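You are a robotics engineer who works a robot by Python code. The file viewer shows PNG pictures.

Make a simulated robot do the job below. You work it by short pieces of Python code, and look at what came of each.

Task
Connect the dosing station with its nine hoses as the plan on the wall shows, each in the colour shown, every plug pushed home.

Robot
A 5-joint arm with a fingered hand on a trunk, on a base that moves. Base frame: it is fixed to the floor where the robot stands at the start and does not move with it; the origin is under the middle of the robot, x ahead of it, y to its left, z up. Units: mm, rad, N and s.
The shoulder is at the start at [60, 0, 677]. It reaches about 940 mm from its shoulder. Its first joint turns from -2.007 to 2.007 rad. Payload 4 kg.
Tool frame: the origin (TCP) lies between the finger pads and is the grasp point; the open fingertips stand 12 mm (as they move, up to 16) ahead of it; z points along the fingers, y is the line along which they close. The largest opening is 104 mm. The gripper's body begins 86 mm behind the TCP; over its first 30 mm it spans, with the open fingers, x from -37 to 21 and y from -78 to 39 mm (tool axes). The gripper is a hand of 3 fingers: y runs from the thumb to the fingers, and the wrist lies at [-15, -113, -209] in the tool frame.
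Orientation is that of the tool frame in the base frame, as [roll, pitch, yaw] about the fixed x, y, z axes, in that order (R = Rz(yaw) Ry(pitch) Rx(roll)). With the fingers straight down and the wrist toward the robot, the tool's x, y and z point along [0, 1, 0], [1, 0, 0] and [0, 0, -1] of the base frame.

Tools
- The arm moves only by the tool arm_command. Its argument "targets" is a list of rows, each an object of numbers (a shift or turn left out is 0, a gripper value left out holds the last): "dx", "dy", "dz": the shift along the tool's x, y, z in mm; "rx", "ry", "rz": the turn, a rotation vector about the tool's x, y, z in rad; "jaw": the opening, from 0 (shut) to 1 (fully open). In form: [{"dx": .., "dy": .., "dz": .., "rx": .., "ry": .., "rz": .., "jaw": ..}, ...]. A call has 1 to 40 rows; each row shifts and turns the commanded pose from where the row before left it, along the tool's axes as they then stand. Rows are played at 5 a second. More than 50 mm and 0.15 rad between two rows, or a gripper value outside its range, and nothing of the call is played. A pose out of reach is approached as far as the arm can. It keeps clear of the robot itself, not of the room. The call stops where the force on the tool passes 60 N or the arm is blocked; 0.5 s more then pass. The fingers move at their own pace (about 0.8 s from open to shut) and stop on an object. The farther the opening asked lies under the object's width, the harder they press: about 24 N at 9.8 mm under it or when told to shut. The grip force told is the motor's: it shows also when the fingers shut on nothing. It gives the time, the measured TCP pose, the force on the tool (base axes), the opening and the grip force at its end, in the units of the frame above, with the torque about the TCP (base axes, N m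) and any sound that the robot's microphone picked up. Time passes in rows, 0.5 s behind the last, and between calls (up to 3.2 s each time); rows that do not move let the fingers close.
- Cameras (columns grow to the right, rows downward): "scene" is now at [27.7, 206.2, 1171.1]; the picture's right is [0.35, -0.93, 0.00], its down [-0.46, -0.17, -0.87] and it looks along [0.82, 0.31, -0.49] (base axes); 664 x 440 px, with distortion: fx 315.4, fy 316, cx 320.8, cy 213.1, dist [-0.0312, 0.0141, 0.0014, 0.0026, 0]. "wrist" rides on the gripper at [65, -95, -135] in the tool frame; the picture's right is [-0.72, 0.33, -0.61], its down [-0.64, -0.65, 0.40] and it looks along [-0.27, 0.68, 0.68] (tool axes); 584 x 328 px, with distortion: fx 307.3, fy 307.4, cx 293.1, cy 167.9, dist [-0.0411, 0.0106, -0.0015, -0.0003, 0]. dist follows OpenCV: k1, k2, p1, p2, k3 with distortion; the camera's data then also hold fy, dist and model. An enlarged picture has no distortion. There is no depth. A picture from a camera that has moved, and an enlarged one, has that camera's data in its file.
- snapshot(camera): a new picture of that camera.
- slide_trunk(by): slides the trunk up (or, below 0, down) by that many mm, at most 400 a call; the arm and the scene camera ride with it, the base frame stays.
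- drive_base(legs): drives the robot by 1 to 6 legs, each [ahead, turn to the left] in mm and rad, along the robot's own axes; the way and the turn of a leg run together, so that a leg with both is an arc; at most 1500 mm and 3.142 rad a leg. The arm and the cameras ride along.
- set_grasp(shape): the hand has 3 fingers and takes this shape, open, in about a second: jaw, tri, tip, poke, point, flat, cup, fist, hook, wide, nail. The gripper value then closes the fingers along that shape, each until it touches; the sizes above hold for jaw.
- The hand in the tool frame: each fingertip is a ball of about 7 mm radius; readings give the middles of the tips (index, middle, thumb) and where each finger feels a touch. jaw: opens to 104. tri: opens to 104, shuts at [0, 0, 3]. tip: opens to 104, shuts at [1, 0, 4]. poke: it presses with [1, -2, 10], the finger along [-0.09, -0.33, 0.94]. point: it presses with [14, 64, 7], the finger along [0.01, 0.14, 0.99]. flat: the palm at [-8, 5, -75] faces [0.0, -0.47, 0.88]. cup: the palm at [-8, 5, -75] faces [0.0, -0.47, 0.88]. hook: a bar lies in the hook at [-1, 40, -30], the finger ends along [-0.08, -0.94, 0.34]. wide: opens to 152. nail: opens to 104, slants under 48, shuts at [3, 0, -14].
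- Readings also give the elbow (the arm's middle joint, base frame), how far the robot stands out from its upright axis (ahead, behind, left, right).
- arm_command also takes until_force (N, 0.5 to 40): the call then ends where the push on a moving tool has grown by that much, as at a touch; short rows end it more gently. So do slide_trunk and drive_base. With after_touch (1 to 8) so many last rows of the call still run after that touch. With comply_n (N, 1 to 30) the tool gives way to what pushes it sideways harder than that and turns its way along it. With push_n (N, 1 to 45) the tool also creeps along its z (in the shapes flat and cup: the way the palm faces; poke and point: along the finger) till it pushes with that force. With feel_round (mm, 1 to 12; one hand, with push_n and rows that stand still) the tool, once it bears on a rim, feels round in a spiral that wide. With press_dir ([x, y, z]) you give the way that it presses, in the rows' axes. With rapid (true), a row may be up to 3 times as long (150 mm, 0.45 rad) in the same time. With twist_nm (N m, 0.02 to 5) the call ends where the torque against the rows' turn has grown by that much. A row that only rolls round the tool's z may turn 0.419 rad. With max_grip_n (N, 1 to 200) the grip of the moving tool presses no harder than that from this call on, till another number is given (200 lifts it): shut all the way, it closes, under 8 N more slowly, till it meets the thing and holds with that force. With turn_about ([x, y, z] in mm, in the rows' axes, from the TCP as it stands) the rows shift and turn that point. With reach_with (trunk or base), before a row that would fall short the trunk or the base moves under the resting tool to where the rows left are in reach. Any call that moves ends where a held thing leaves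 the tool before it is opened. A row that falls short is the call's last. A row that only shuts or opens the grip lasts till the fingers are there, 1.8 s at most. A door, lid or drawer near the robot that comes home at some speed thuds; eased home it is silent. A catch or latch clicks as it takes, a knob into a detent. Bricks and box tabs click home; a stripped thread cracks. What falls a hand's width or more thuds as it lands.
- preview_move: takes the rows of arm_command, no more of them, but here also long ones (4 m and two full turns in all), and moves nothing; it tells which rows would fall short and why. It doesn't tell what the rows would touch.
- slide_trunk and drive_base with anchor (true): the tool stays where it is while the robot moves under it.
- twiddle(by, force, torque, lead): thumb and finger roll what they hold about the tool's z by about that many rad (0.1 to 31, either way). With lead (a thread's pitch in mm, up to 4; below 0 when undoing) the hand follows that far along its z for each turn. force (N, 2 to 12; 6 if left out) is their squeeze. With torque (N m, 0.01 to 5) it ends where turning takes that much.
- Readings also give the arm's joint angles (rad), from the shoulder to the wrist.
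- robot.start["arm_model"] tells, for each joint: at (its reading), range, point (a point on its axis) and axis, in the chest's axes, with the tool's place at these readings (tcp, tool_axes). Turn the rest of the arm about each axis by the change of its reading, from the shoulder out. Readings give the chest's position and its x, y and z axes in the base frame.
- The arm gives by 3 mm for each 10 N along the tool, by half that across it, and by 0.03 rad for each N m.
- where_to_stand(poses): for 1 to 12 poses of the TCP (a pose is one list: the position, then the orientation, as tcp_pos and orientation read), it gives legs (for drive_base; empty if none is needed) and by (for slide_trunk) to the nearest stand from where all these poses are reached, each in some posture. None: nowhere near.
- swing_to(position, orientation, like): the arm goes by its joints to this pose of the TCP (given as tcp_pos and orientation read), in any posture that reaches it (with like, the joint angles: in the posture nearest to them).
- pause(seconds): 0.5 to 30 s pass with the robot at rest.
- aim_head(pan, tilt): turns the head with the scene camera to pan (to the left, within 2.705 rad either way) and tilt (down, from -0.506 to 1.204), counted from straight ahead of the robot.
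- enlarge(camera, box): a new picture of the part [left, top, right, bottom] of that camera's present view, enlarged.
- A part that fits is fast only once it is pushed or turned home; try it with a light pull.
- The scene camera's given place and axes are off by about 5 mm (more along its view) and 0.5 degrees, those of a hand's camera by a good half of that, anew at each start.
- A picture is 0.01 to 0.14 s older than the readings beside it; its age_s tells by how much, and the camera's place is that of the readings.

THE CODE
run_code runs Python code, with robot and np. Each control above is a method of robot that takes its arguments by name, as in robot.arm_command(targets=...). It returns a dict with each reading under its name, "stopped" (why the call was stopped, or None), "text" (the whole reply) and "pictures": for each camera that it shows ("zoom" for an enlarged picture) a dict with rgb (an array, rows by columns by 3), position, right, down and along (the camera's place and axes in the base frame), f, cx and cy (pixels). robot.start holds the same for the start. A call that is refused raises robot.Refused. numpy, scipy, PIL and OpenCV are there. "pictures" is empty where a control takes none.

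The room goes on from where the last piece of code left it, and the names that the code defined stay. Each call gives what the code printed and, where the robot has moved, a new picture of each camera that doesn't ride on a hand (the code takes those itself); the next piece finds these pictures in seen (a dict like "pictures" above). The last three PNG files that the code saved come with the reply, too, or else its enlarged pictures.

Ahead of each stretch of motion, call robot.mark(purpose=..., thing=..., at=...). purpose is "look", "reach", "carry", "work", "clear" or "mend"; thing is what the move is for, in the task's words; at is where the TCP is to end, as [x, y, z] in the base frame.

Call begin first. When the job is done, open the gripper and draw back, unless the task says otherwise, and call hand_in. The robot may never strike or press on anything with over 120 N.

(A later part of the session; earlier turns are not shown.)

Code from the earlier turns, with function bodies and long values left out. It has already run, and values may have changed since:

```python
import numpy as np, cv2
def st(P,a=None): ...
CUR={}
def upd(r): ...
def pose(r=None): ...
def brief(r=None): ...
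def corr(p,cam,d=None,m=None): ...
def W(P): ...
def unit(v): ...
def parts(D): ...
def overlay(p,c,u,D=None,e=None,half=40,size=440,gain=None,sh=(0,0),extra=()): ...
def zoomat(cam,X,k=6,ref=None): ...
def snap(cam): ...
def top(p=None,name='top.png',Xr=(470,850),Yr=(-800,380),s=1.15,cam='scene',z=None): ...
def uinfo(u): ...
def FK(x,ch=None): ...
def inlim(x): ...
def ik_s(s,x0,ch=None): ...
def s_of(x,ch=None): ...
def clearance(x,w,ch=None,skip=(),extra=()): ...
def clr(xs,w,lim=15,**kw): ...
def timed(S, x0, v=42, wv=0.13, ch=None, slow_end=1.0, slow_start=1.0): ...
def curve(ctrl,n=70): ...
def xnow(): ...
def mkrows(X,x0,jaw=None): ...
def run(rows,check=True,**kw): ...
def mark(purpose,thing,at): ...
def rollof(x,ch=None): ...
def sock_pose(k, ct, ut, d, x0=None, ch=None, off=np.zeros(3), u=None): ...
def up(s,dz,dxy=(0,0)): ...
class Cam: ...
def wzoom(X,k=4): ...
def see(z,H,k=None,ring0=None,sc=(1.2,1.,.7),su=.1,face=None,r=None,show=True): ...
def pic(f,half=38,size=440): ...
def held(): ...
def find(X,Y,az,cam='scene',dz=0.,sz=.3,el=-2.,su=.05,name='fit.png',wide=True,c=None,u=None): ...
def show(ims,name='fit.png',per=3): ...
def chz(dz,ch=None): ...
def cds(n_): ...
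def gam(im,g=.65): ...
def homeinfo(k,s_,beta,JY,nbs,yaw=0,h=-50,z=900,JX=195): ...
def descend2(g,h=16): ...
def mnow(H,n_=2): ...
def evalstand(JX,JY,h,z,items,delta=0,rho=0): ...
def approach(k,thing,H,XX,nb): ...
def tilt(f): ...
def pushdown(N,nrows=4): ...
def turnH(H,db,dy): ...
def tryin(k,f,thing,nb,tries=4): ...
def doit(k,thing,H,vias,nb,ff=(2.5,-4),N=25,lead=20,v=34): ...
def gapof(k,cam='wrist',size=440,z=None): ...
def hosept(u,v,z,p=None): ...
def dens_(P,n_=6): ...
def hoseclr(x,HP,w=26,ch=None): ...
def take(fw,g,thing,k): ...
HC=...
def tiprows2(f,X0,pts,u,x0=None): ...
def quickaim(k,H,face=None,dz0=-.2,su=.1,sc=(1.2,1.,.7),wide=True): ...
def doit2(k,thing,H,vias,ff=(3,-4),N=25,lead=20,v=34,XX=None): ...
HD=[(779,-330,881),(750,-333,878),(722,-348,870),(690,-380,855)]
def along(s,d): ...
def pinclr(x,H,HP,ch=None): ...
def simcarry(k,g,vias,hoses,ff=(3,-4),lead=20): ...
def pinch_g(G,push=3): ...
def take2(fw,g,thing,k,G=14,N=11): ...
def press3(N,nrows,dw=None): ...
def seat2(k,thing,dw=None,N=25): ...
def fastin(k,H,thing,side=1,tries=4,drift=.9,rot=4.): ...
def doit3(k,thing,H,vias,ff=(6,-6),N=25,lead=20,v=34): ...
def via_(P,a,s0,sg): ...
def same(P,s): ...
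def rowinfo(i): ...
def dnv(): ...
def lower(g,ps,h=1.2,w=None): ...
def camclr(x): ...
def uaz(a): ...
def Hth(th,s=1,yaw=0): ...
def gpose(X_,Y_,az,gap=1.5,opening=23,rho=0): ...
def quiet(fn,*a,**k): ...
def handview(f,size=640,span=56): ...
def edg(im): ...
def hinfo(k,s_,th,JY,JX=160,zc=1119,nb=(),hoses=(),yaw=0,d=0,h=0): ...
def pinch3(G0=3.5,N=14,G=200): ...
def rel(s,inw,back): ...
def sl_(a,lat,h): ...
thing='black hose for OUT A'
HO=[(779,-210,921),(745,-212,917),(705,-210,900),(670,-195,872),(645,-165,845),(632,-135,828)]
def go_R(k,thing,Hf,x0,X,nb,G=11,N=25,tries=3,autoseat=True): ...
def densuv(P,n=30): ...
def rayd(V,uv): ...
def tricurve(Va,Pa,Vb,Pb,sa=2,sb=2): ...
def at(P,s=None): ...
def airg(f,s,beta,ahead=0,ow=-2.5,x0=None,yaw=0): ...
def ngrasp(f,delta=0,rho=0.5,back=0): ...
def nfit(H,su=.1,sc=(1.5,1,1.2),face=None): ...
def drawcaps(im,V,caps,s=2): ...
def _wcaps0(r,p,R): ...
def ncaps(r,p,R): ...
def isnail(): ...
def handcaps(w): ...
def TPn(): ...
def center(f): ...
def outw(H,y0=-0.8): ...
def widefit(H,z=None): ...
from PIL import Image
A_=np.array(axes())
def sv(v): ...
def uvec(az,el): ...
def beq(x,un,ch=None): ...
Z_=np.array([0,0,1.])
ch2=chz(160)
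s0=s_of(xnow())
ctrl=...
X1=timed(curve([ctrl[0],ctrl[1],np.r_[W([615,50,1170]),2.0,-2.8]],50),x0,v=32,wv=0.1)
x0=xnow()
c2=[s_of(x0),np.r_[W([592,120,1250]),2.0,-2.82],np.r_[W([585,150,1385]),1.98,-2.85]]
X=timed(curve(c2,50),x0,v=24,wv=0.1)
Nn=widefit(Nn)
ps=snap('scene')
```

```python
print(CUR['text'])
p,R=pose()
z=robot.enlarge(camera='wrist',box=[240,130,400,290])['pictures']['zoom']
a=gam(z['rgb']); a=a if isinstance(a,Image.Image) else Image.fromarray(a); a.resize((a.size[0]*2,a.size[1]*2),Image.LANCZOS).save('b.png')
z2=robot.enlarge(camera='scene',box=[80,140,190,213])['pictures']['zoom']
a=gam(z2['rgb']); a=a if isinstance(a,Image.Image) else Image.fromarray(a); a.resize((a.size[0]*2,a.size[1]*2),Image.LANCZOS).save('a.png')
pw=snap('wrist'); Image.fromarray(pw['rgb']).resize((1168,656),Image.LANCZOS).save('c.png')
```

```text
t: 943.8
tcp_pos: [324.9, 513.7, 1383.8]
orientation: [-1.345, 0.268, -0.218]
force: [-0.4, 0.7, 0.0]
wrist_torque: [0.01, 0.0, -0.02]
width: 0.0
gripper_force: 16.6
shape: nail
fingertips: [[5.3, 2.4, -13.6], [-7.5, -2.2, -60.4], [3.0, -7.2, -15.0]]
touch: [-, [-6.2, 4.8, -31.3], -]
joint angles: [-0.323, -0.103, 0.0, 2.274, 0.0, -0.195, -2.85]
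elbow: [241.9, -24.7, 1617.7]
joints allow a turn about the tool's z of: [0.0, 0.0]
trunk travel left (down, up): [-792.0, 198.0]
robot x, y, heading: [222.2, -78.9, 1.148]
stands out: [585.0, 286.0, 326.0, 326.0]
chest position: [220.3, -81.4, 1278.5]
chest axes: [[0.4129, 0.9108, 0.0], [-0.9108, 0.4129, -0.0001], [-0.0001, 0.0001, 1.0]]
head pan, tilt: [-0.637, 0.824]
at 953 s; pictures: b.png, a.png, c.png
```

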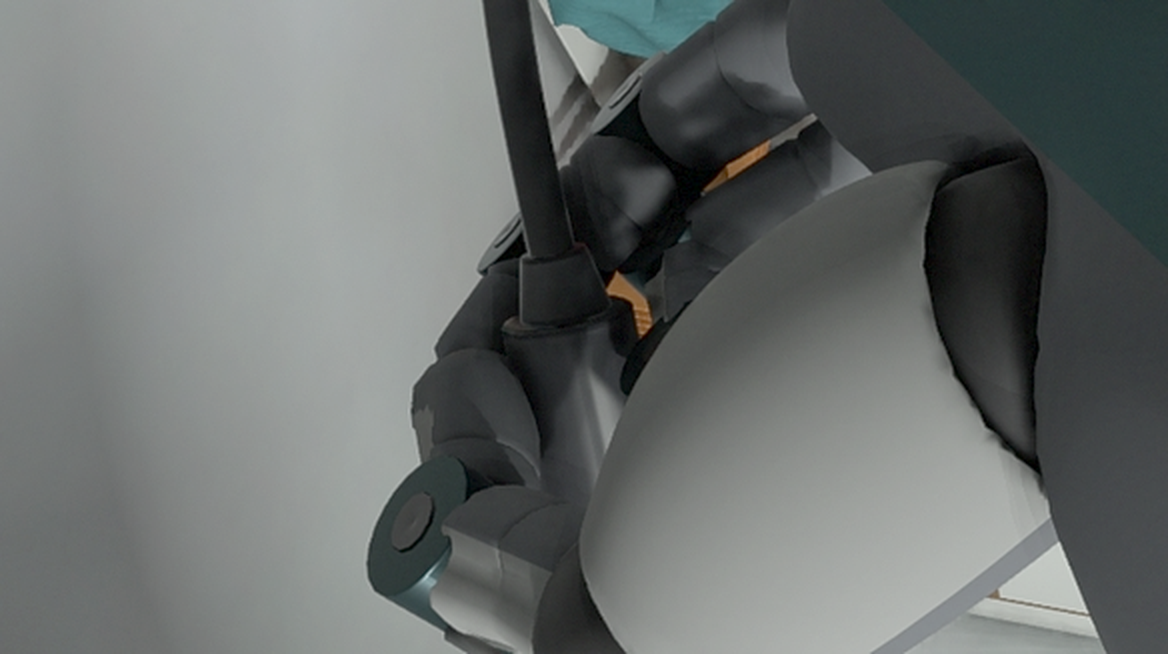

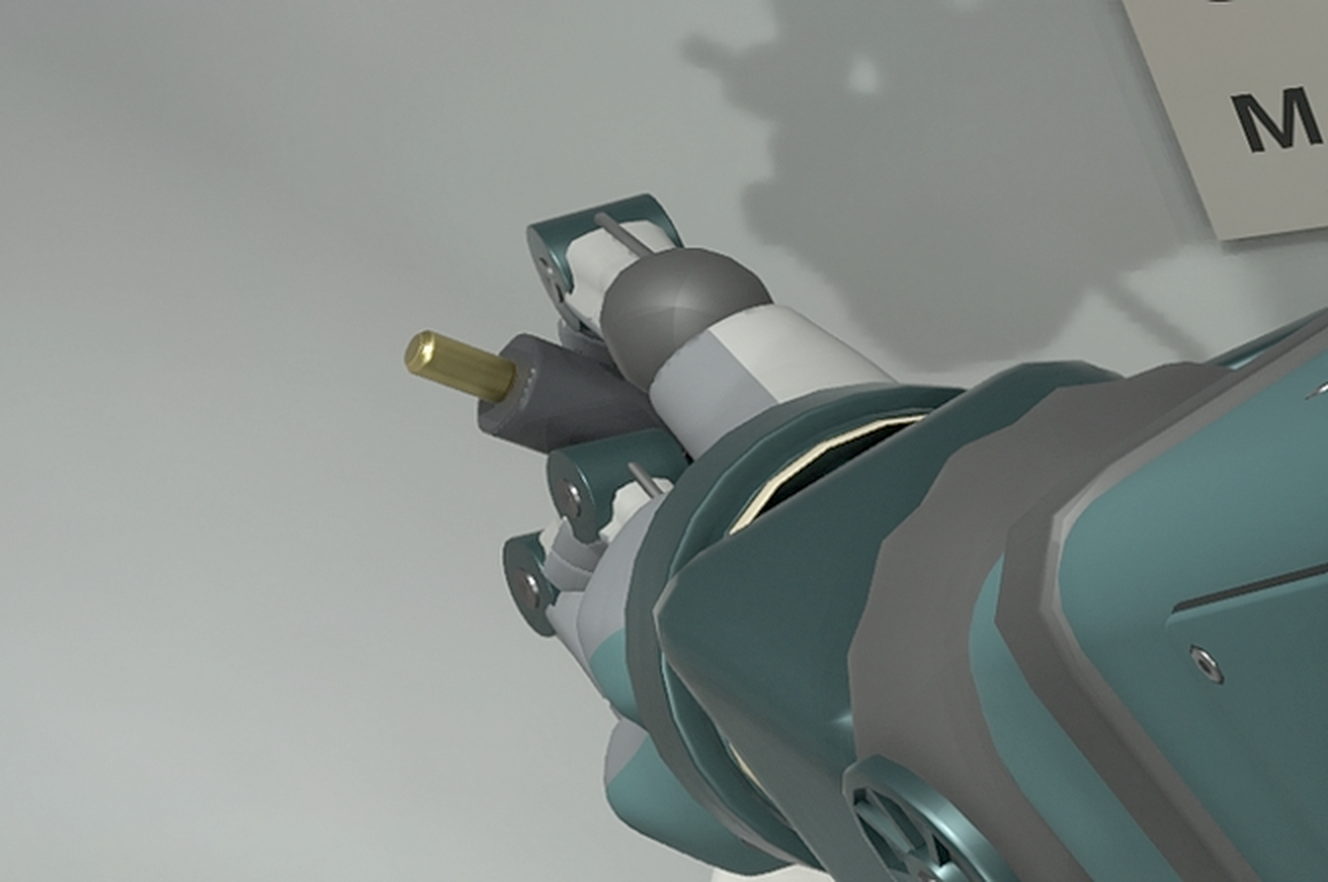

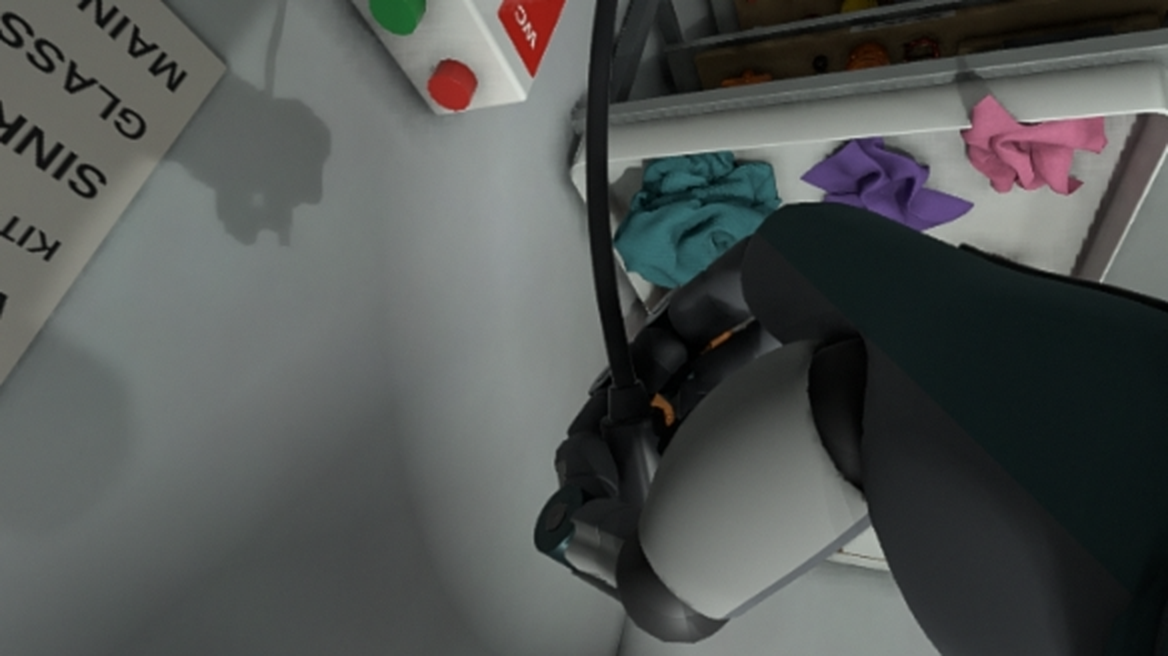

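```python
zw=wzoom(p+R@np.array([0,0,-25.]),4); cw=Cam(corr(zw,'wrist'))
zs=zoomat('scene',p+R@np.array([-10,0,-25.]),6); cs=Cam(corr(zs,'scene'))
print(cds('fit2')); print(parts(D0) if 'D0' in globals() else None)
best=None
for b in (0,15,30):
  for yw in (-10,-25,-40):
    H=dict(ct=np.array([0,-4,-27.]),ut=Hth(b,-1,yw)['ut'])
    try: f=see(zw,H,None,sc=(3,3,3),su=0.25,show=False)
    except Exception as e: print(e); continue
    print(b,yw,f['ct'].round(1),outw(f),f['inl'],round(f['frac'],2))
    if best is None or f['frac']*f['inl'][0]>best['frac']*best['inl'][0]: best=f
show([pic(best),overlay(cs if False else best['pics'][0],best['c'],best['u'])][:1])
```

```text
fit2: pose C0 unpack_seque =>p, R; zw_ copy pop_jump_if_ wzoom p, R H 'ct' [] @ + 4 C2 =>zw_; toolof zw_ C1 unpack_seque =>p, R; Cam corr zw_ 'wrist' C2 C1 build_list1 =>cams; usescene pop_jump_if_ zs_ copy pop_jump_if_ zoomat 'scene' p, R H 'ct' [] @ + 6 C3 =>zs_; cams .append Cam corr zs_ 'scene' C2 C1 C1 wcaps CUR p, R C3 =>caps; np .sign H 'ut' [] 0 [] C1 =>sg_; build_list0 =>res_; betas get_iter for_iter =>b_; yaws get_iter for_iter =>y_; aheads get_iter for_iter =>ah; np .radians b_, y_ build_list2 C1 unpack_seque =>b; =>y; np .array sg_ np .cos b C1 * np .cos y C1 * np .sin y C1 np .sin b C1 np .cos y C1 * build_list3 C1 =>ut; p, R np .array build_list0 (0.4, 0, 3.6) list_extend C1 ah ut * + @ + =>c; R ut @ =>u; trackplug cams c u np .eye 3 C1 2.0 / 0.2 caps c u build_tuple2 build_list1 C7 =>ff; res_ .append sum ff 'inl' [] C1 ff 'frac' [] * ff build_tuple2 C1 jump_backwar end_for jump_backwar end_for jump_backwar end_for res_ .sort <code object <lambda> at 0x7f5c91459fb0, file "code205", line 15> make_functio ('key',) C1 res_ None 4 binary_slice get_iter for_iter unpack_seque =>sc_; =>ff; ff .update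 p, R build_tuple2 R .T ff 'c' [] p - @ R .T ff 'u' [] @ ('pose', 'ct', 'ut') C3 print round sc_ 1 C2 ff 'inl' [] round ff 'frac' [] 2 C2 ff 'ct' [] .round 1 C1 'beta %.1f yaw %.1f' np .degrees np .arctan2 ff 'ut' [] 2 [] sg_ ff 'ut' [] 0 [] * C2 C1 np .degrees np .arcsin ff 'ut' [] 1 [] C1 C1 build_tuple2 % uinfo ff 'u' [] C1 C6 jump_backwar end_for res_ 0 [] 1 [] =>ff; zip cams ff 'E' [] C2 get_iter C E_ swap build_list0 swap get_iter for_iter unpack_seque =>C; =>E_; overlay C .p ff 'c' [] ff 'u' [] DIM E_ 40 440 ('half', 'size') C7 list_append jump_backwar end_for swap =>E_; =>C; ff 'ims' =>; ff return_value push_exc_inf Exception check_exc_ma pop_jump_if_ pop_except jump_backwar reraise copy pop_except reraise swap swap =>E_; =>C; reraise 


None
0 -10 [ -1.8  -5.3 -26.4] out -8.06 ahead 6.67 beta 8.9 yaw -10.5 [18] 0.24
0 -25 [ -1.2  -1.5 -30.6] out -14.23 ahead 7.66 beta -14.3 yaw -22.1 [36] 0.45
0 -40 [ -0.6  -3.  -29.5] out -13.43 ahead 2.78 beta 5.9 yaw -40.5 [40] 0.51
15 -10 [ -1.1   0.1 -27.6] out -14.96 ahead -0.75 beta 15.6 yaw -2.9 [38] 0.44
15 -25 [ -0.8  -2.7 -29.2] out -13.82 ahead 1.57 beta 13.5 yaw -31.9 [41] 0.66
15 -40 [ -2.3  -5.9 -28.9] out -9.51 ahead 5.19 beta 4.6 yaw -50.6 [47] 0.69
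30 -10 [ -3.   -4.4 -27.5] out -11.87 ahead 3.58 beta 23.8 yaw -28.5 [55] 0.81
30 -25 [ -3.   -4.4 -27.5] out -11.87 ahead 3.59 beta 23.7 yaw -28.6 [56] 0.82
30 -40 [ -3.   -4.4 -27.5] out -11.86 ahead 3.62 beta 23.6 yaw -28.8 [57] 0.84
at 956 s; pictures: fit.png
```

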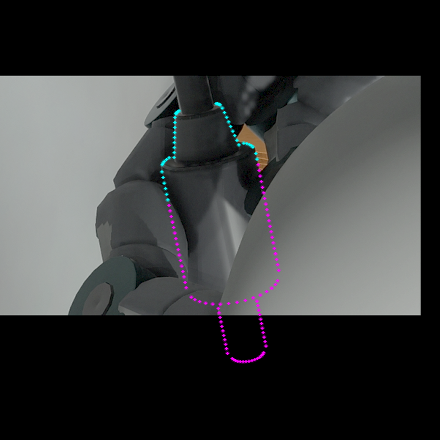

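```python
Cg=dict(ct=best['ct'].copy(),ut=best['ut'].copy())
print(uinfo(R@Cg['ut']))
way=[([600,200,1340],(90,85)),([600,120,1270],(-90,70)),([600,20,1170],(-90,60)),([595,-70,1070],(-88,55)),([595,-140,970],(-80,45)),([605,-195,880],(-65,20)),([612,-212,832],(-55,0))]
for P,(az,el) in way:
    un=uvec(az,el); res_=[]
    for pit in np.arange(1.6,3.5,0.1):
        for j7 in np.arange(-2.9,0.5,0.1):
            s=np.r_[W(P),pit,j7]; x=ik_s(s,xnow())
            if inlim(x) and x[2]<2.52 and np.linalg.norm(FK(x)[0]-s[:3])<0.5:
                res_.append((np.degrees(np.arccos(np.clip(FK(x)[1]@Cg['ut']@un,-1,1))),pit,j7,x))
    res_.sort(key=lambda t:t[0])
    a,pit,j7,x=res_[0]; print(P,round(a),round(pit,2),round(j7,2),x.round(2),uinfo(FK(x)[1]@Cg['ut']),round(rollof(x)))
```

```text
az 103.8 el 47.8
Traceback (most recent call last):
  File "code396", line 8, in <module>
    s=np.r_[W(P),pit,j7]; x=ik_s(s,xnow())
                            ~~~~^^^^^^^^^^
AssertionError: ('ik', array([ 299.623,  556.979, 1340.   ,    3.2  ,   -0.9  ]), np.float64(0.2831881486891952))
at 956 s; pictures: none, as the robot has not moved
```

```python
xn=xnow()
for P,(az,el) in way:
    un=uvec(az,el); res_=[]
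    for pit in np.arange(1.6,3.5,0.1):
        for j7 in np.arange(-2.9,0.5,0.1):
            s=np.r_[W(P),pit,j7]
            try: x=ik_s(s,xn)
            except AssertionError: continue
            if inlim(x) and x[2]<2.52:
                res_.append((np.degrees(np.arccos(np.clip(FK(x)[1]@Cg['ut']@un,-1,1))),pit,j7,x))
    res_.sort(key=lambda t:t[0])
    a,pit,j7,x=res_[0]; print(P,round(a),round(pit,2),round(j7,2),x.round(2),uinfo(FK(x)[1]@Cg['ut']),round(rollof(x)))
```

```text
[600, 200, 1340] 3 1.6 -2.3 [-0.39  0.23  2.29 -0.92 -2.3 ] az 122.9 el 84.7 33
[600, 120, 1270] 14 1.6 -1.9 [-0.29  0.29  2.47 -1.15 -1.9 ] az -47.6 el 72.3 16
[600, 20, 1170] 40 2.1 -1.6 [-0.12  0.19  2.5  -0.59 -1.6 ] az -25.2 el 45.5 19
[595, -70, 1070] 11 1.6 -1.6 [ 0.05  0.98  2.52 -1.9  -1.6 ] az -68.9 el 55.1 2
[595, -140, 970] 5 1.7 -1.4 [ 0.21  1.24  2.37 -1.91 -1.4 ] az -73.3 el 43.3 -4
[605, -195, 880] 2 2.4 -1.2 [ 0.34  1.01  2.24 -0.85 -1.2 ] az -62.9 el 21.5 18
[612, -212, 832] 3 3.2 -1.2 [ 0.38  1.16  1.6   0.44 -1.2 ] az -57.5 el -1.2 40
at 956 s; pictures: none, as the robot has not moved
```

```python
x0=xnow()
c3=[s_of(x0),np.r_[W([610,250,1375]),1.95,-2.55],np.r_[W([615,150,1290]),1.95,-2.05],np.r_[W([610,20,1170]),2.2,-1.7],np.r_[W([598,-90,1050]),2.3,-1.45],np.r_[W([598,-170,930]),2.55,-1.25],np.r_[W([606,-205,850]),3.05,-1.2],np.r_[W([608,-210,826]),3.15,-1.2]]
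X=timed(curve(c3,90),x0,v=30,wv=0.11)
print(len(X),all(inlim(x) for x in X))
for x in list(X[::3])+[X[-1]]:
    p_,R_=FK(x); print(st(p_).round(0),x.round(2),uinfo(R_@Cg['ut']),st(p_+R_@Cg['ct']).round(0))
print(clr(X,2,30)); print(clearance(X[-1],27)); print([hoseclr(X[-1],h_,27) for h_ in (HC,HD,HO)])
ps=snap('scene'); Image.fromarray(ps['rgb']).resize((1328,880),Image.LANCZOS).save('a.png')
```

```text
33 True
[ 589.  156. 1384.] [-0.33 -0.09  2.26 -0.2  -2.83] az 103.4 el 48.5 [ 564.  143. 1383.]
[ 604.  210. 1369.] [-0.39  0.06  2.13 -0.24 -2.59] az 92.4 el 59.6 [ 578.  198. 1370.]
[ 613.  195. 1328.] [-0.37  0.12  2.17 -0.34 -2.28] az 54.2 el 68.5 [ 586.  186. 1332.]
[ 614.  130. 1271.] [-0.29  0.12  2.31 -0.43 -2.01] az 12.8 el 63.5 [ 587.  125. 1279.]
[ 612.   65. 1211.] [-0.19  0.15  2.4  -0.43 -1.82] az -5.5 el 53.0 [ 587.   64. 1224.]
[ 608.    2. 1149.] [-0.09  0.23  2.46 -0.48 -1.66] az -18.8 el 43.7 [ 585.    5. 1165.]
[ 602.  -58. 1084.] [ 0.03  0.37  2.49 -0.59 -1.52] az -31.5 el 36.6 [ 582.  -52. 1103.]
[ 598. -113. 1015.] [ 0.15  0.56  2.45 -0.63 -1.39] az -42.4 el 28.8 [ 582. -104. 1036.]
[ 599. -161.  941.] [ 0.26  0.75  2.29 -0.49 -1.28] az -51.2 el 19.6 [ 589. -151.  965.]
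[ 603. -192.  881.] [ 0.34  0.92  2.02 -0.08 -1.22] az -54.8 el 9.4 [ 602. -180.  906.]
[ 607. -207.  837.] [ 0.37  1.1   1.73  0.27 -1.2 ] az -56.8 el 1.8 [ 613. -196.  862.]
[ 608. -210.  826.] [ 0.38  1.15  1.66  0.34 -1.2 ] az -57.2 el 0.3 [ 616. -199.  851.]
{'table': (0.4, 'mid', 32)}
{'table': (np.float64(-5.311678079183366), np.str_('mid')), 'bottles': (np.float64(195.534471503838), np.str_('fore')), 'unit': (np.float64(124.03490034990818), np.str_('fore')), 'disp': (np.float64(234.2470275934295), np.str_('fore')), 'tray': (np.float64(266.70379967459144), np.str_('tprox')), 'mains': (np.float64(235.0362326261337), np.str_('fore')), 'wall': (np.float64(211.4623413823556), np.str_('fore')), 'plug GLASS': (np.float64(204.92854286447948), np.str_('palm')), 'plug 4': (np.float64(120.50966258780474), np.str_('palm')), 'plug SINKS': (np.float64(271.06024817203144), np.str_('palm')), 'plug 3': (np.float64(131.6844043682781), np.str_('palm')), 'plug KITCHEN': (np.float64(342.7074903318816), np.str_('palm')), 'plug 2': (np.float64(96.45482274000574), np.str_('wrist')), 'plug WC': (np.float64(417.23252714667007), np.str_('palm')), 'plug 1': (np.float64(120.0514302297743), np.str_('wrist')), 'plug C': (np.float64(139.46399829107747), np.str_('wrist')), 'plug D': (np.float64(176.52650236221865), np.str_('wrist')), 'plug WATER': (np.float64(107.25032666642062), np.str_('wrist'))}
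[[(106.0, 'tprox'), (107.3, 'thenar'), (107.5, 'tdist')], [(154.0, 'tprox'), (155.5, 'tdist'), (159.1, 'thenar')], [(1.0, 'm1'), (2.3, 'prox'), (3.4, 'mid')]]
at 956 s; pictures: a.png
```

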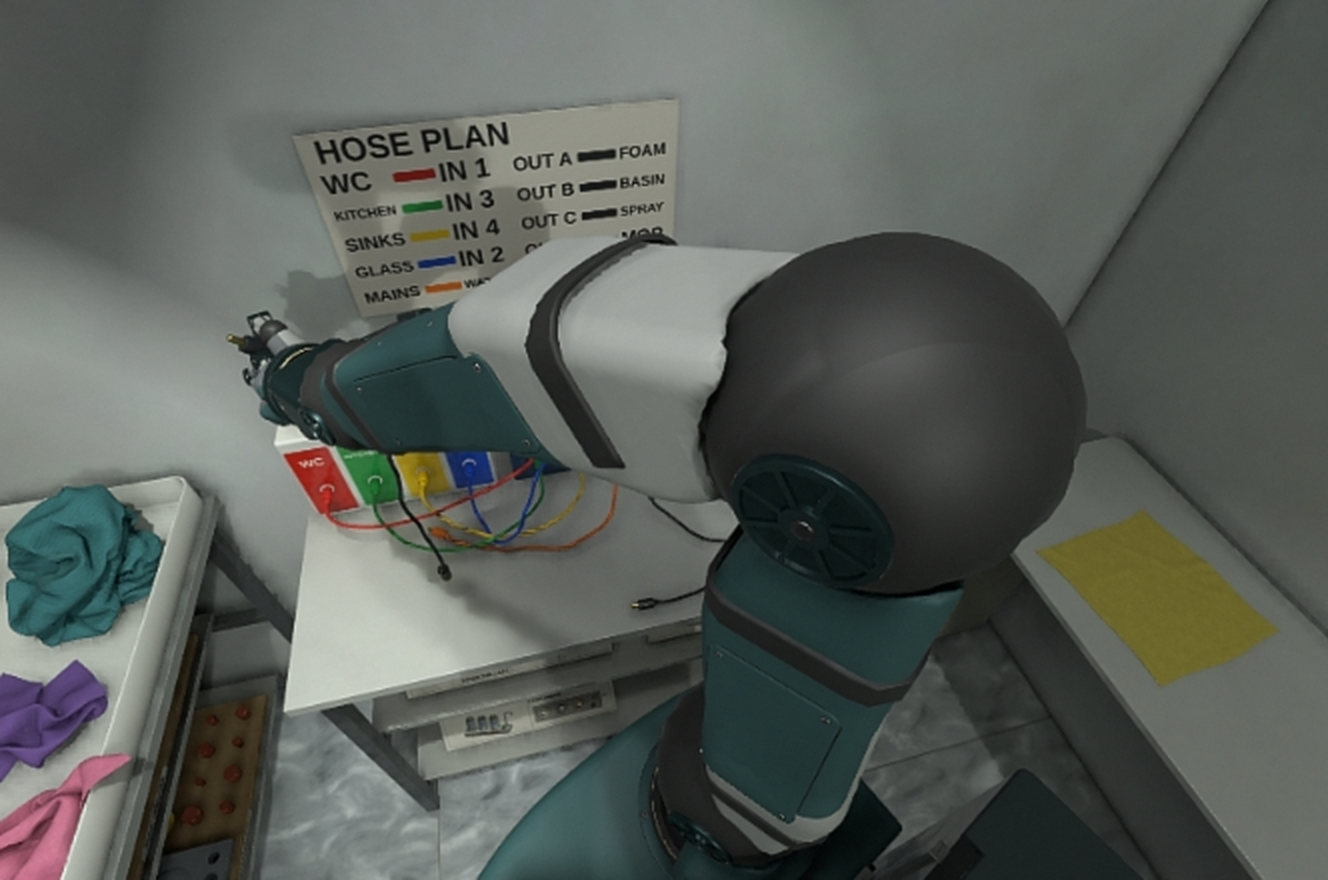

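```python
x0=xnow()
c3=[s_of(x0),np.r_[W([615,250,1375]),1.95,-2.55],np.r_[W([622,150,1290]),1.95,-2.05],np.r_[W([615,20,1170]),2.2,-1.7],np.r_[W([600,-90,1050]),2.3,-1.45],np.r_[W([594,-170,930]),2.5,-1.25],np.r_[W([594,-200,872]),2.8,-1.15]]
X=timed(curve(c3,90),x0,v=30,wv=0.11)
assert all(inlim(x) for x in X)
print(len(X),clr(X,2,40),hoseclr(X[-1],HO,27))
mark('mend',thing,c3[-1][:3])
r=run(mkrows(X,x0),False)
ps=snap('scene'); top(Xr=(450,850),Yr=(-500,350),s=1.5,p=ps)
pw=snap('wrist'); Image.fromarray(pw['rgb']).resize((1168,656),Image.LANCZOS).save('c.png')
```

```text
30 {} [(38.5, 'mid'), (39.2, 'dist'), (44.1, 'tip')]
t 962.8 stop None tcp [570.5, 261.7, 872.2] st [ 594.7 -200.7  872.2] ori [-2.641, 0.312, -2.798] F [-0.2, -0.3, -0.9] M [0.02, -0.03, 0.0] w 0.0 gf 16.6 q [ 0.36   0.935  2.065 -0.201 -1.15 ] chest [220.4, -81.5, 1278.5]
  > touch: [-, [-5.3, 4.4, -32.2], -]
at 963 s; pictures: scene, top.png, c.png
```

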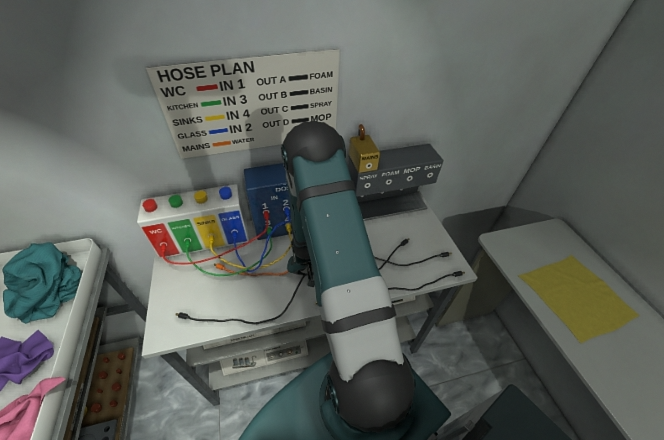

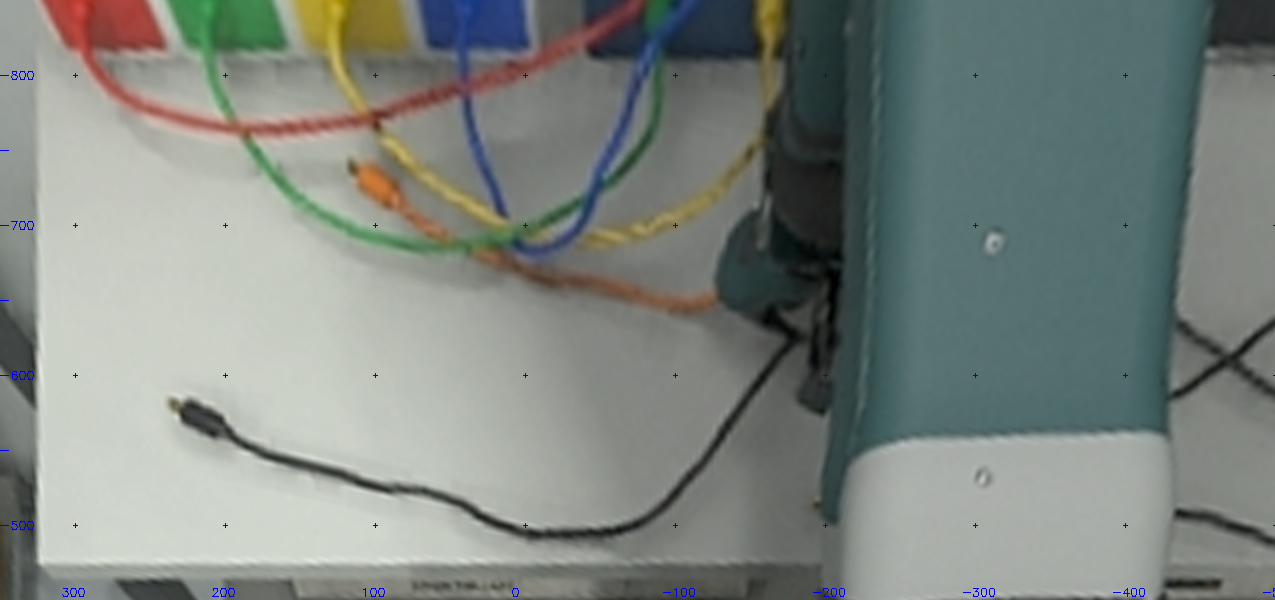

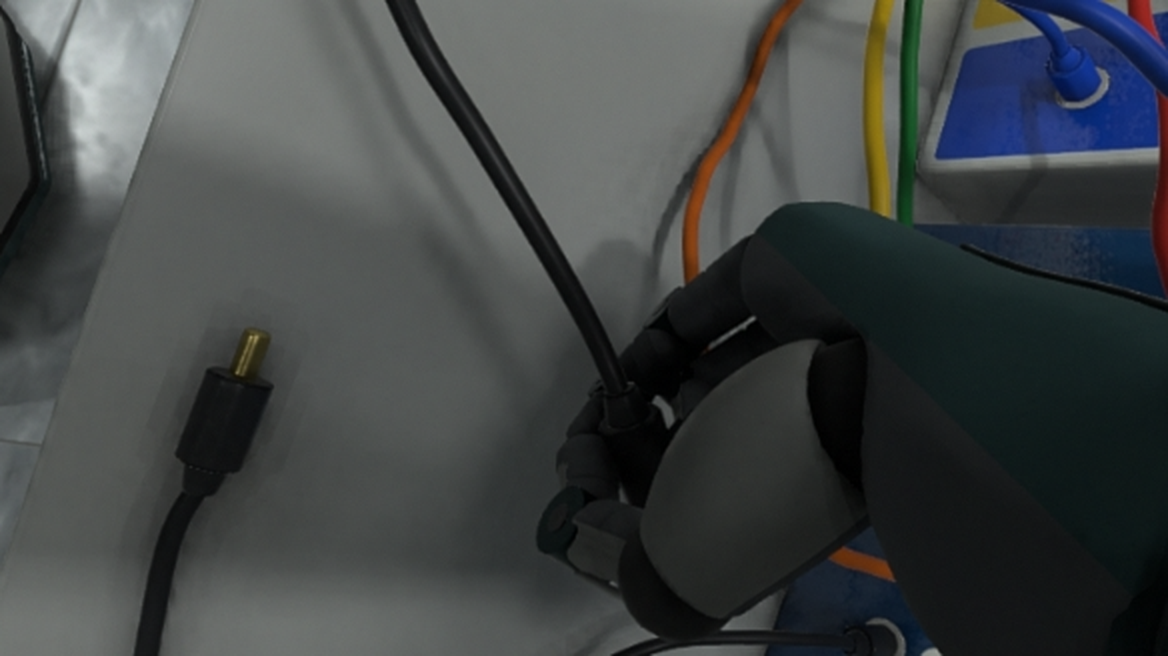

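```python
x0=xnow()
for pit in (2.75,2.85,2.95):
    s=np.r_[W([622,-232,835]),pit,-1.12]; x=ik_s(s,x0); p_,R_=FK(x)
    print(pit,[ (round(float(clearance(x,w_)['table'][0]),1),str(clearance(x,w_)['table'][1])) for w_ in (0,14,30)],uinfo(R_@Cg['ut']),st(p_+R_@Cg['ct']).round(0),hoseclr(x,HO,30)[0],hoseclr(x,HC,30)[0])
print(np.array(HC).round(0)[:12] if np.array(HC).shape[1]==3 else HC)
```

```text
2.75 [(13.3, 'mid'), (11.1, 'mid'), (8.0, 'tip')] az -66.8 el 10.7 [ 621. -222.  861.] (-2.4, 'prox') (95.0, 'm2')
2.85 [(12.6, 'mid'), (10.1, 'mid'), (7.1, 'dist')] az -65.9 el 8.2 [ 623. -222.  861.] (-3.1, 'prox') (92.6, 'm2')
2.95 [(11.7, 'mid'), (8.9, 'mid'), (5.8, 'mid')] az -65.3 el 5.6 [ 626. -222.  861.] (-4.0, 'prox') (90.3, 'm2')
[[ 779. -259.  881.]
 [ 753. -260.  879.]
 [ 727. -269.  873.]
 [ 707. -287.  863.]
 [ 694. -307.  852.]
 [ 683. -337.  840.]
 [ 673. -378.  828.]]
at 963 s; pictures: none, as the robot has not moved
```

```python
x0=xnow()
s1=np.r_[W([604,-238,829]),2.8,-1.15]
X=timed(curve([s_of(x0),np.r_[W([602,-232,850]),2.8,-1.15],s1],40),x0,v=20,wv=0.1)
print(hoseclr(X[-1],HO,30),clearance(X[-1],30)['table'])
mark('mend',thing,s1[:3])
rows=mkrows(X,x0)+[dict(jaw=0.10),dict(jaw=0.2),dict(jaw=0.29),{}]
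r=run(rows,False)
pw=snap('wrist'); Image.fromarray(pw['rgb']).resize((1168,656),Image.LANCZOS).save('c.png')
top(Xr=(450,850),Yr=(-500,350),s=1.5,p=snap('scene'))
```

```text
[(15.4, 'prox'), (16.4, 'mid'), (22.3, 'm1')] (np.float64(1.3167356949900295), np.str_('tip'))
t 966.4 stop None tcp [601.2, 241.3, 829.1] st [ 603.1 -236.6  829.1] ori [-2.639, 0.308, -2.885] F [0.3, 0.1, 0.9] M [0.03, 0.04, 0.02] w 30.6 gf 0.0 q [ 0.442  1.068  1.957 -0.222 -1.148] chest [220.3, -81.4, 1278.5]
  > mean force: [-0.06, 0.0, 0.18]
at 966 s; pictures: scene, c.png, top.png
```

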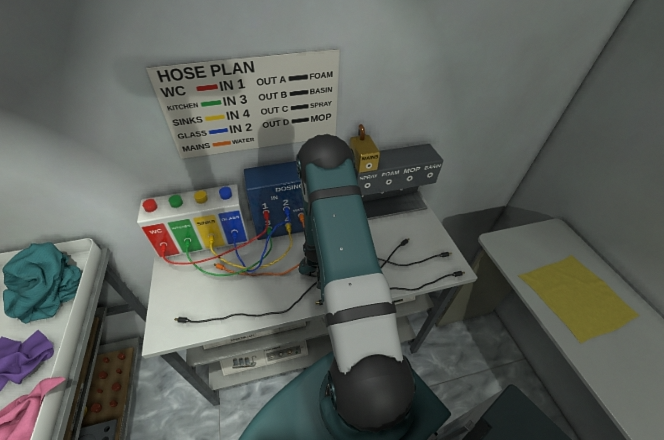

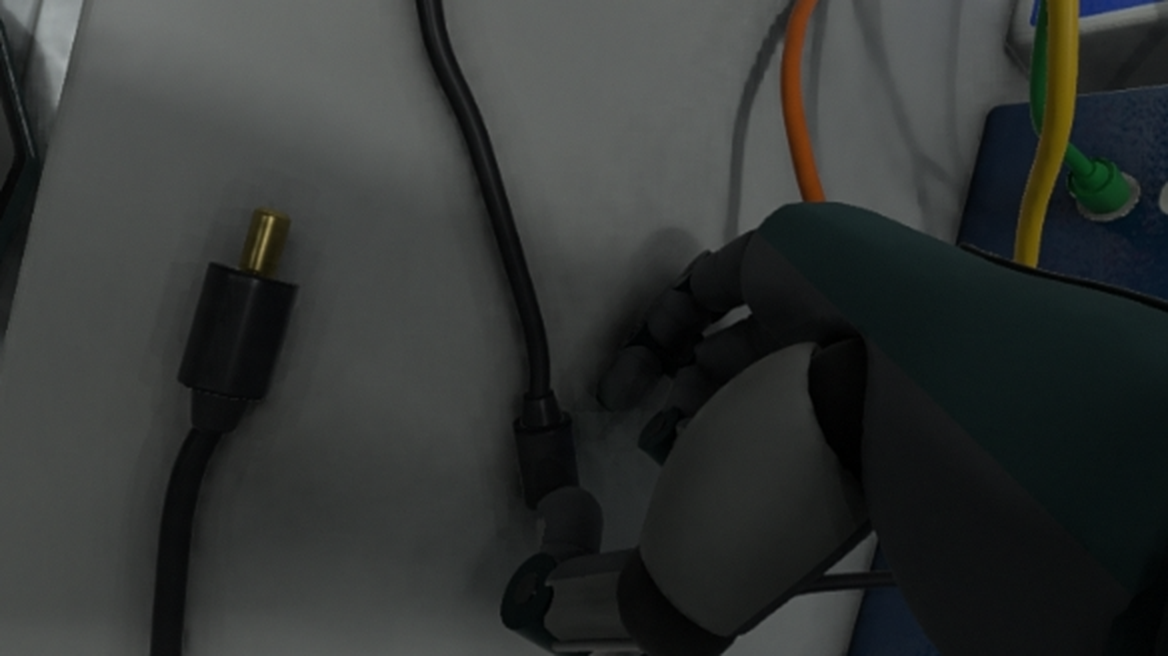

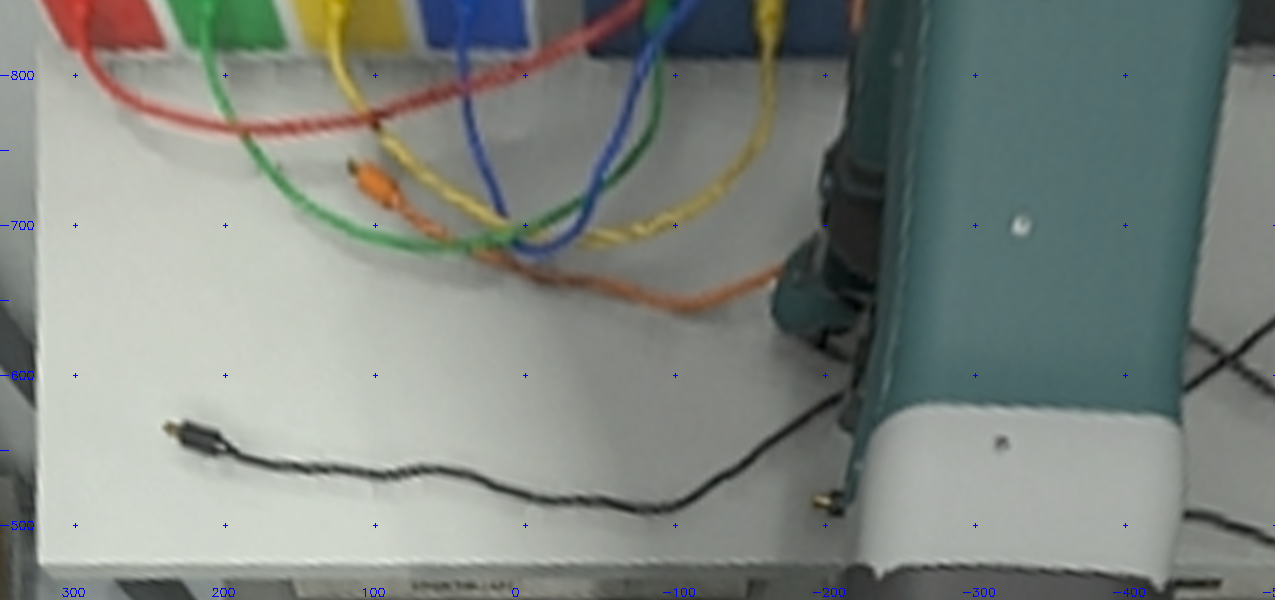

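```python
f=find(594,-228,-70,'wrist'); print(st(f['c']),uinfo(f['u']))
print(cds('plan')); print(cds('regrasp')); print(cds('grasp')); print(cds('lower')); print(cds('pinch3')); print(cds('lifttest'));print(cds('tablefit'))
```

```text
plug [ 594.7 -235.8  829.7] az -66.4 el 2.0 [97] 0.96 shift [ 0.7 -7.8  0. ]
[ 594.744 -235.848  829.687] az -66.4 el 2.0
plan: grasp f 'c' [] f 'u' [] build_tuple2 delta 0 26 back, ch ('delta', 'gap', 'opening', 'back', 'ch') build_const_5 kw dict_merge C1 =>g; sock_pose k, g 'ct' [] g 'ut' [] -4 ch ('ch',) C5 unpack_seque =>xs, e; print 'grasp' g 'x' [] 's' g 's' [] 'beta' g 'beta' [] g 'ok' [] clr g 'x' [] 26 20 ch ('ch',) C4 '| home' xs inlim xs C1 copy pop_jump_if_ e 0.1 < 'roll' rollof xs, ch C2 .round C0 clr xs 14 20 ch ('ch',) C4 C14 dict () delta, back ('delta', 'back') build_const_2 kw dict_merge C1 g 'kw' =>; g return_value 


regrasp: FK g0 'x' [] C1 1 [] None None build_slice2 1 build_tuple2 [] =>y; grasp fw 'c' [] 0.5 unit y 0 [] y 1 [] 0 build_list3 C1 * - fw 'u' [] build_tuple2 0 26 ('gap', 'opening') build_const_2 g0 'kw' [] dict_merge C1 return_value 


grasp: make_cell make_cell make_cell make_cell make_cell make_cell make_cell make_cell make_cell ch copy pop_jump_if_ chest C0 =>ch; Rot .from_euler 'z' delta True ('degrees',) C3 .apply unit u 0 [] u 1 [] 0 build_list3 C1 C1 =>uh; c ch 0 [] ch 1 [] build_list0 (60, 0, 0) list_extend @ + - =>rad; s copy pop_jump_if_ np .sign np .cross rad uh C2 2 [] C1 =>s; np .radians rho C1 =>rho; s np .cross uh build_list0 (0, 0, 1.0) list_extend C2 * =>yh; yh np .cos rho C1 * np .array 0 0 np .sin rho C1 build_list3 C1 + =>y; np .array 0 opening 2 / 7 + 0 build_list3 C1 =>yt; zt pop_jump_if_ ZT C0 jump_forward zt =>zt; back c ch gap uh y yh yt zt build_tuple9 <code object res at 0x7f5c929d3670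, file "<string>", line 8> make_functio set_function =>res; solve res seed c ch 0 C3 C2 unpack_seque =>x, e; FK x ch C2 unpack_seque =>p, R; R .T Rot .from_euler 'z' delta True ('degrees',) C3 .apply u C1 @ =>ut; R .T c p - @ =>ct; np .cross ut build_list0 (0, 1, 0) list_extend C2 =>d; d np .sign d 2 [] C1 unary_negati *= =>d; dict x, s ut ct round np .degrees np .arcsin ut 2 [] C1 C1 1 C2 FI FT build_tuple2 get_iter t swap build_list0 swap get_iter for_iter =>t; round float t ct - d @ C1 1 C2 list_append jump_backwar end_for swap =>t; bool inlim x C1 copy pop_jump_if_ e 0.05 < C1 ('x', 's', 'ut', 'ct', 'beta', 'h', 'ok') C7 return_value swap swap =>t; reraise 


lower: s_of g 'x' [] C1 =>sg; xfrom ps C0 =>x0; s_of x0 C1 =>s0; timed curve s0 up sg 0.5 s0 2 [] sg 2 [] - * C2 up sg, h C2 build_list3 24 C2 x0 9 0.14 ('v', 'wv') C4 =>X; run w pop_jump_if_ mkrows X, x0 w C3 jump_forward mkrows X, x0 C2 False 3 ('until_force',) C3 return_value 


pinch3: run dict 0.0 ('jaw',) C1 build_list1 False G0 ('max_grip_n',) C3 run build_map0 build_map0 build_map0 build_list3 False N dnv C0 G0 ('push_n', 'press_dir', 'max_grip_n') C5 run build_map0 build_map0 build_list2 False N dnv C0 G ('push_n', 'press_dir', 'max_grip_n') C5 return_value 


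lifttest: xnow C0 =>x0; s_of x0 C1 =>s0; run mkrows ik_s up s0 3 C2 x0 C2 ik_s up s0, h C2 x0 C2 build_list2 xcmd C0 C2 False ('check',) C2 held C0 pop_jump_if_ print 'NOT HELD' C1 f0 9 build_tuple2 return_value aim0 f0 C1 =>H; H 'ut' [] =>ut; unit np .cross ut build_list0 (0, 1, 0) list_extend C2 C1 =>n; n np .sign n 2 [] C1 *= =>n; CUR 'touch' [] =>t; np .array CUR 'fingertips' [] C1 =>T_; float np .mean (0, 2) get_iter i swap build_list0 swap get_iter for_iter =>i; np .array t, i [] C1 T_, i [] - n @ list_append jump_backwar end_for swap =>i; C1 C1 =>m; depth H C1 pic H C1 H 'im' =>; H, m build_tuple2 return_value swap swap =>i; reraise 


tablefit: pose C0 unpack_seque =>p, R; p, R H 'ct' [] @ + =>c; R H 'ut' [] @ =>u; st c C1 =>S; np .degrees np .arctan2 np .array axes C0 C1 u @ 1 0 build_list2 [] C0 C1 =>az; find S 0 [] S 1 [] az 'wrist' 0.04 None ('cam', 'su', 'name') C6 =>ft; ft 'pose' [] unpack_seque =>p, R; R .T ft 'c' [] p - @ ft 'ct' =>; R .T ft 'u' [] @ copy ft 'ut' =>; =>ut; unit np .cross ut build_list0 (0, 1, 0) list_extend C2 C1 =>n; n np .sign n 2 [] C1 *= =>n; np .array build_list0 (0.4, -0.5, 3.4) list_extend C1 =>tp; print '   ct' np .round ft 'ct' [] 1 C2 'beta' round np .degrees np .arcsin ut 2 [] C1 C1 1 C2 'yaw' round np .degrees np .arcsin ut 1 [] C1 C1 1 C2 'ahead' round tp, ft 'ct' [] - ut @ 1 C2 'outward' round ft 'ct' [] tp - n @ 2 C2 C10 ft return_value
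at 966 s; pictures: fit.png
```

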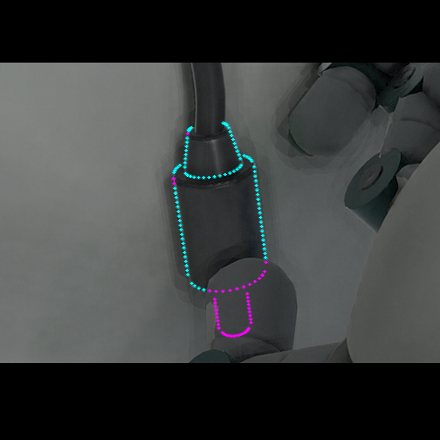

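```python
g=ngrasp(f,0,0.5,back=3.0); print(g['x'].round(2),s_of(g['x']).round(2),g['beta'],g['ct'].round(1),g['ut'].round(2),g['ok'],outw(g)); print(clr([g['x']],27,20),hoseclr(g['x'],HO,27)[0])
def unat(P,anchor):
    d=P[:2]-np.array(anchor); el=np.radians(np.interp(P[2]-830,[0,20,50,90,135,200,300],[0,10,22,32,38,48,58])); d=unit(np.r_[d,0])
    return A_.T@np.r_[d[:2]*np.cos(el),np.sin(el)]
def simb(X,H,anchor,k=0.35,pr=True,ch=None):
    b=np.degrees(np.arctan2(H['ut'][2],-H['ut'][0])); o=[]
    for i,x in enumerate(list(X)+[X[-1]]*3):
        p_,R_=FK(x,ch); P=st(p_+R_@H['ct']); be,m=beq(x,unat(P,anchor),ch)
        b+=0.2*k*m*np.degrees(np.sin(np.radians(be-b))); o.append((round(P[2]),be,m,round(b)))
    if pr: print(o[::2])
    return b
Hs=turnH(g,42-g['beta'],-4)
xs,e=sock_pose('A',Hs['ct'],Hs['ut'],17.5,xnow()); xl,e=sock_pose('A',Hs['ct'],Hs['ut'],45,xs); print(s_of(xs).round(2))
sg=s_of(g['x'])
for mid in ([(620,-245,880,0.3,0.3),(690,-262,950,0.7,0.7)],[(620,-245,880,0.9,0.3),(690,-262,950,1.3,0.7)]):
    ctrl=[sg]+[np.r_[W(m[:3]),sg[3]+(s_of(xs)[3]-sg[3])*m[3],sg[4]+(s_of(xs)[4]-sg[4])*m[4]] for m in mid]+[s_of(xl),s_of(xs)]
    X=timed(curve(ctrl,90),g['x'],v=34,wv=0.12); print(len(X)); simb(X,g,(540,-90))
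```

```text
[ 0.49  1.2   2.13 -0.95 -0.66] [598.93 234.4  817.69   2.37  -0.66] 23.2 [ -0.9  -0.  -12.8] [-0.92  0.    0.39] True out -1.10 ahead 2.98 beta 23.2 yaw 0.0
{'table': (-0.7, 'tprox', 0)} (25.0, 'prox')
[758.83 347.94 958.73   2.63  -2.2 ]
18
[(832, 25, 1.0, 23), (850, 20, 0.99, 23), (877, 16, 0.96, 22), (904, 15, 0.92, 21), (930, 17, 0.85, 21), (950, 21, 0.77, 21), (961, 27, 0.68, 21), (965, 35, 0.6, 22), (966, 36, 0.59, 23), (966, 36, 0.59, 24), (966, 36, 0.59, 25)]
18
[(832, 25, 1.0, 23), (849, 19, 0.99, 23), (875, 13, 0.96, 22), (902, 11, 0.9, 20), (928, 10, 0.82, 19), (950, 14, 0.73, 19), (962, 22, 0.64, 19), (965, 33, 0.59, 20), (966, 36, 0.59, 21), (966, 36, 0.59, 22), (966, 36, 0.59, 23)]
at 966 s; pictures: none, as the robot has not moved
```

```python
Hs=turnH(g,45-g['beta'],-4)
xs,e=sock_pose('A',Hs['ct'],Hs['ut'],17.5,xnow()); xl,e=sock_pose('A',Hs['ct'],Hs['ut'],40,xs); print(s_of(xs).round(2),st(s_of(xs)[:3]),st(s_of(xl)[:3]))
for mid in ([(603,-240,850,2.25,-0.85),(640,-255,900,1.95,-1.35),(710,-266,955,2.05,-2.0),(765,-266,962,2.35,-2.3)],
            [(603,-240,850,2.2,-1.0),(640,-255,900,1.9,-1.6),(710,-266,955,2.0,-2.2),(765,-266,962,2.3,-2.35)]):
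    ctrl=[sg]+[np.r_[W(m[:3]),m[3],m[4]] for m in mid]
    X=timed(curve(ctrl,90),g['x'],v=22,wv=0.10); print(len(X),all(inlim(x) for x in X),clr(X[2:],11,15),min(hoseclr(x,HO,11)[0][0] for x in X),min(hoseclr(x,HC,11)[0][0] for x in X)); simb(X,g,(540,-90))
    print([uinfo(FK(x)[1]@turnH(g,i/len(X)*20,0)['ut']) for i,x in enumerate(X) if i%3==0])
```

```text
[759.1  348.4  959.19   2.59  -2.25] [ 791.456 -266.874  959.191] [ 768.956 -266.884  959.202]
23 True {'table': (14.9, 'tprox', 0)} 16.1 57.2
[(832, 25, 1.0, 23), (846, 23, 0.99, 23), (866, 23, 0.98, 23), (883, 26, 0.97, 23), (898, 32, 0.96, 24), (914, 38, 0.95, 26), (930, 43, 0.93, 28), (944, 48, 0.89, 30), (954, 52, 0.84, 33), (962, 55, 0.77, 35), (965, 57, 0.72, 37), (966, 57, 0.69, 39), (966, 57, 0.69, 40)]
['az -65.8 el 2.7', 'az -58.4 el 9.7', 'az -49.5 el 21.4', 'az -38.9 el 32.1', 'az -23.5 el 36.7', 'az -7.5 el 32.7', 'az 3.9 el 21.6', 'az 7.6 el 13.0']
24 True {'table': (9.1, 'tprox', 0)} 14.7 54.7
[(831, 25, 1.0, 23), (840, 26, 0.99, 24), (854, 28, 0.97, 24), (868, 31, 0.95, 25), (881, 36, 0.94, 26), (894, 43, 0.92, 28), (909, 50, 0.91, 30), (925, 56, 0.89, 33), (941, 61, 0.86, 36), (954, 64, 0.82, 39), (962, 64, 0.75, 42), (965, 63, 0.71, 44), (965, 63, 0.71, 46), (965, 63, 0.71, 47)]
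['az -65.7 el 2.7', 'az -57.8 el 9.5', 'az -47.7 el 20.5', 'az -37.7 el 31.7', 'az -24.0 el 39.9', 'az -6.7 el 40.1', 'az 6.3 el 30.0', 'az 10.3 el 17.6']
at 966 s; pictures: none, as the robot has not moved
```

```python
x0=xnow(); s0=s_of(x0); sg=s_of(g['x'])
mark('reach',thing,sg[:3])
X=timed(curve([s0,up(s0,26),up(sg,34),up(sg,18)],50),x0,v=16,wv=0.12)
print(len(X),clr(X,28,3))
r=run(mkrows(X,x0,27),False)
S=st(f['c']); f2=find(S[0],S[1],-66.4,'wrist',name=None); 
g=ngrasp(f2,0,0.5,back=3.0); print(g['beta'],st(FK(g['x'])[0]))
show([pic(f2)])
```

```text
11 {}
t 968.9 stop None tcp [597.9, 236.4, 836.0] st [ 597.3 -237.9  836. ] ori [3.129, 0.444, 2.733] F [-0.5, 0.1, -0.2] M [0.02, 0.02, 0.01] w 27.1 gf 0.1 q [ 0.487  1.141  2.164 -0.939 -0.661] chest [220.3, -81.4, 1278.5]
plug [ 594.5 -236.   829.7] az -65.4 el 0.2 [90] 0.87 shift [-0.2 -0.1  0. ]
26.0 [ 596.613 -240.305  817.859]
at 969 s; pictures: scene, fit.png
```

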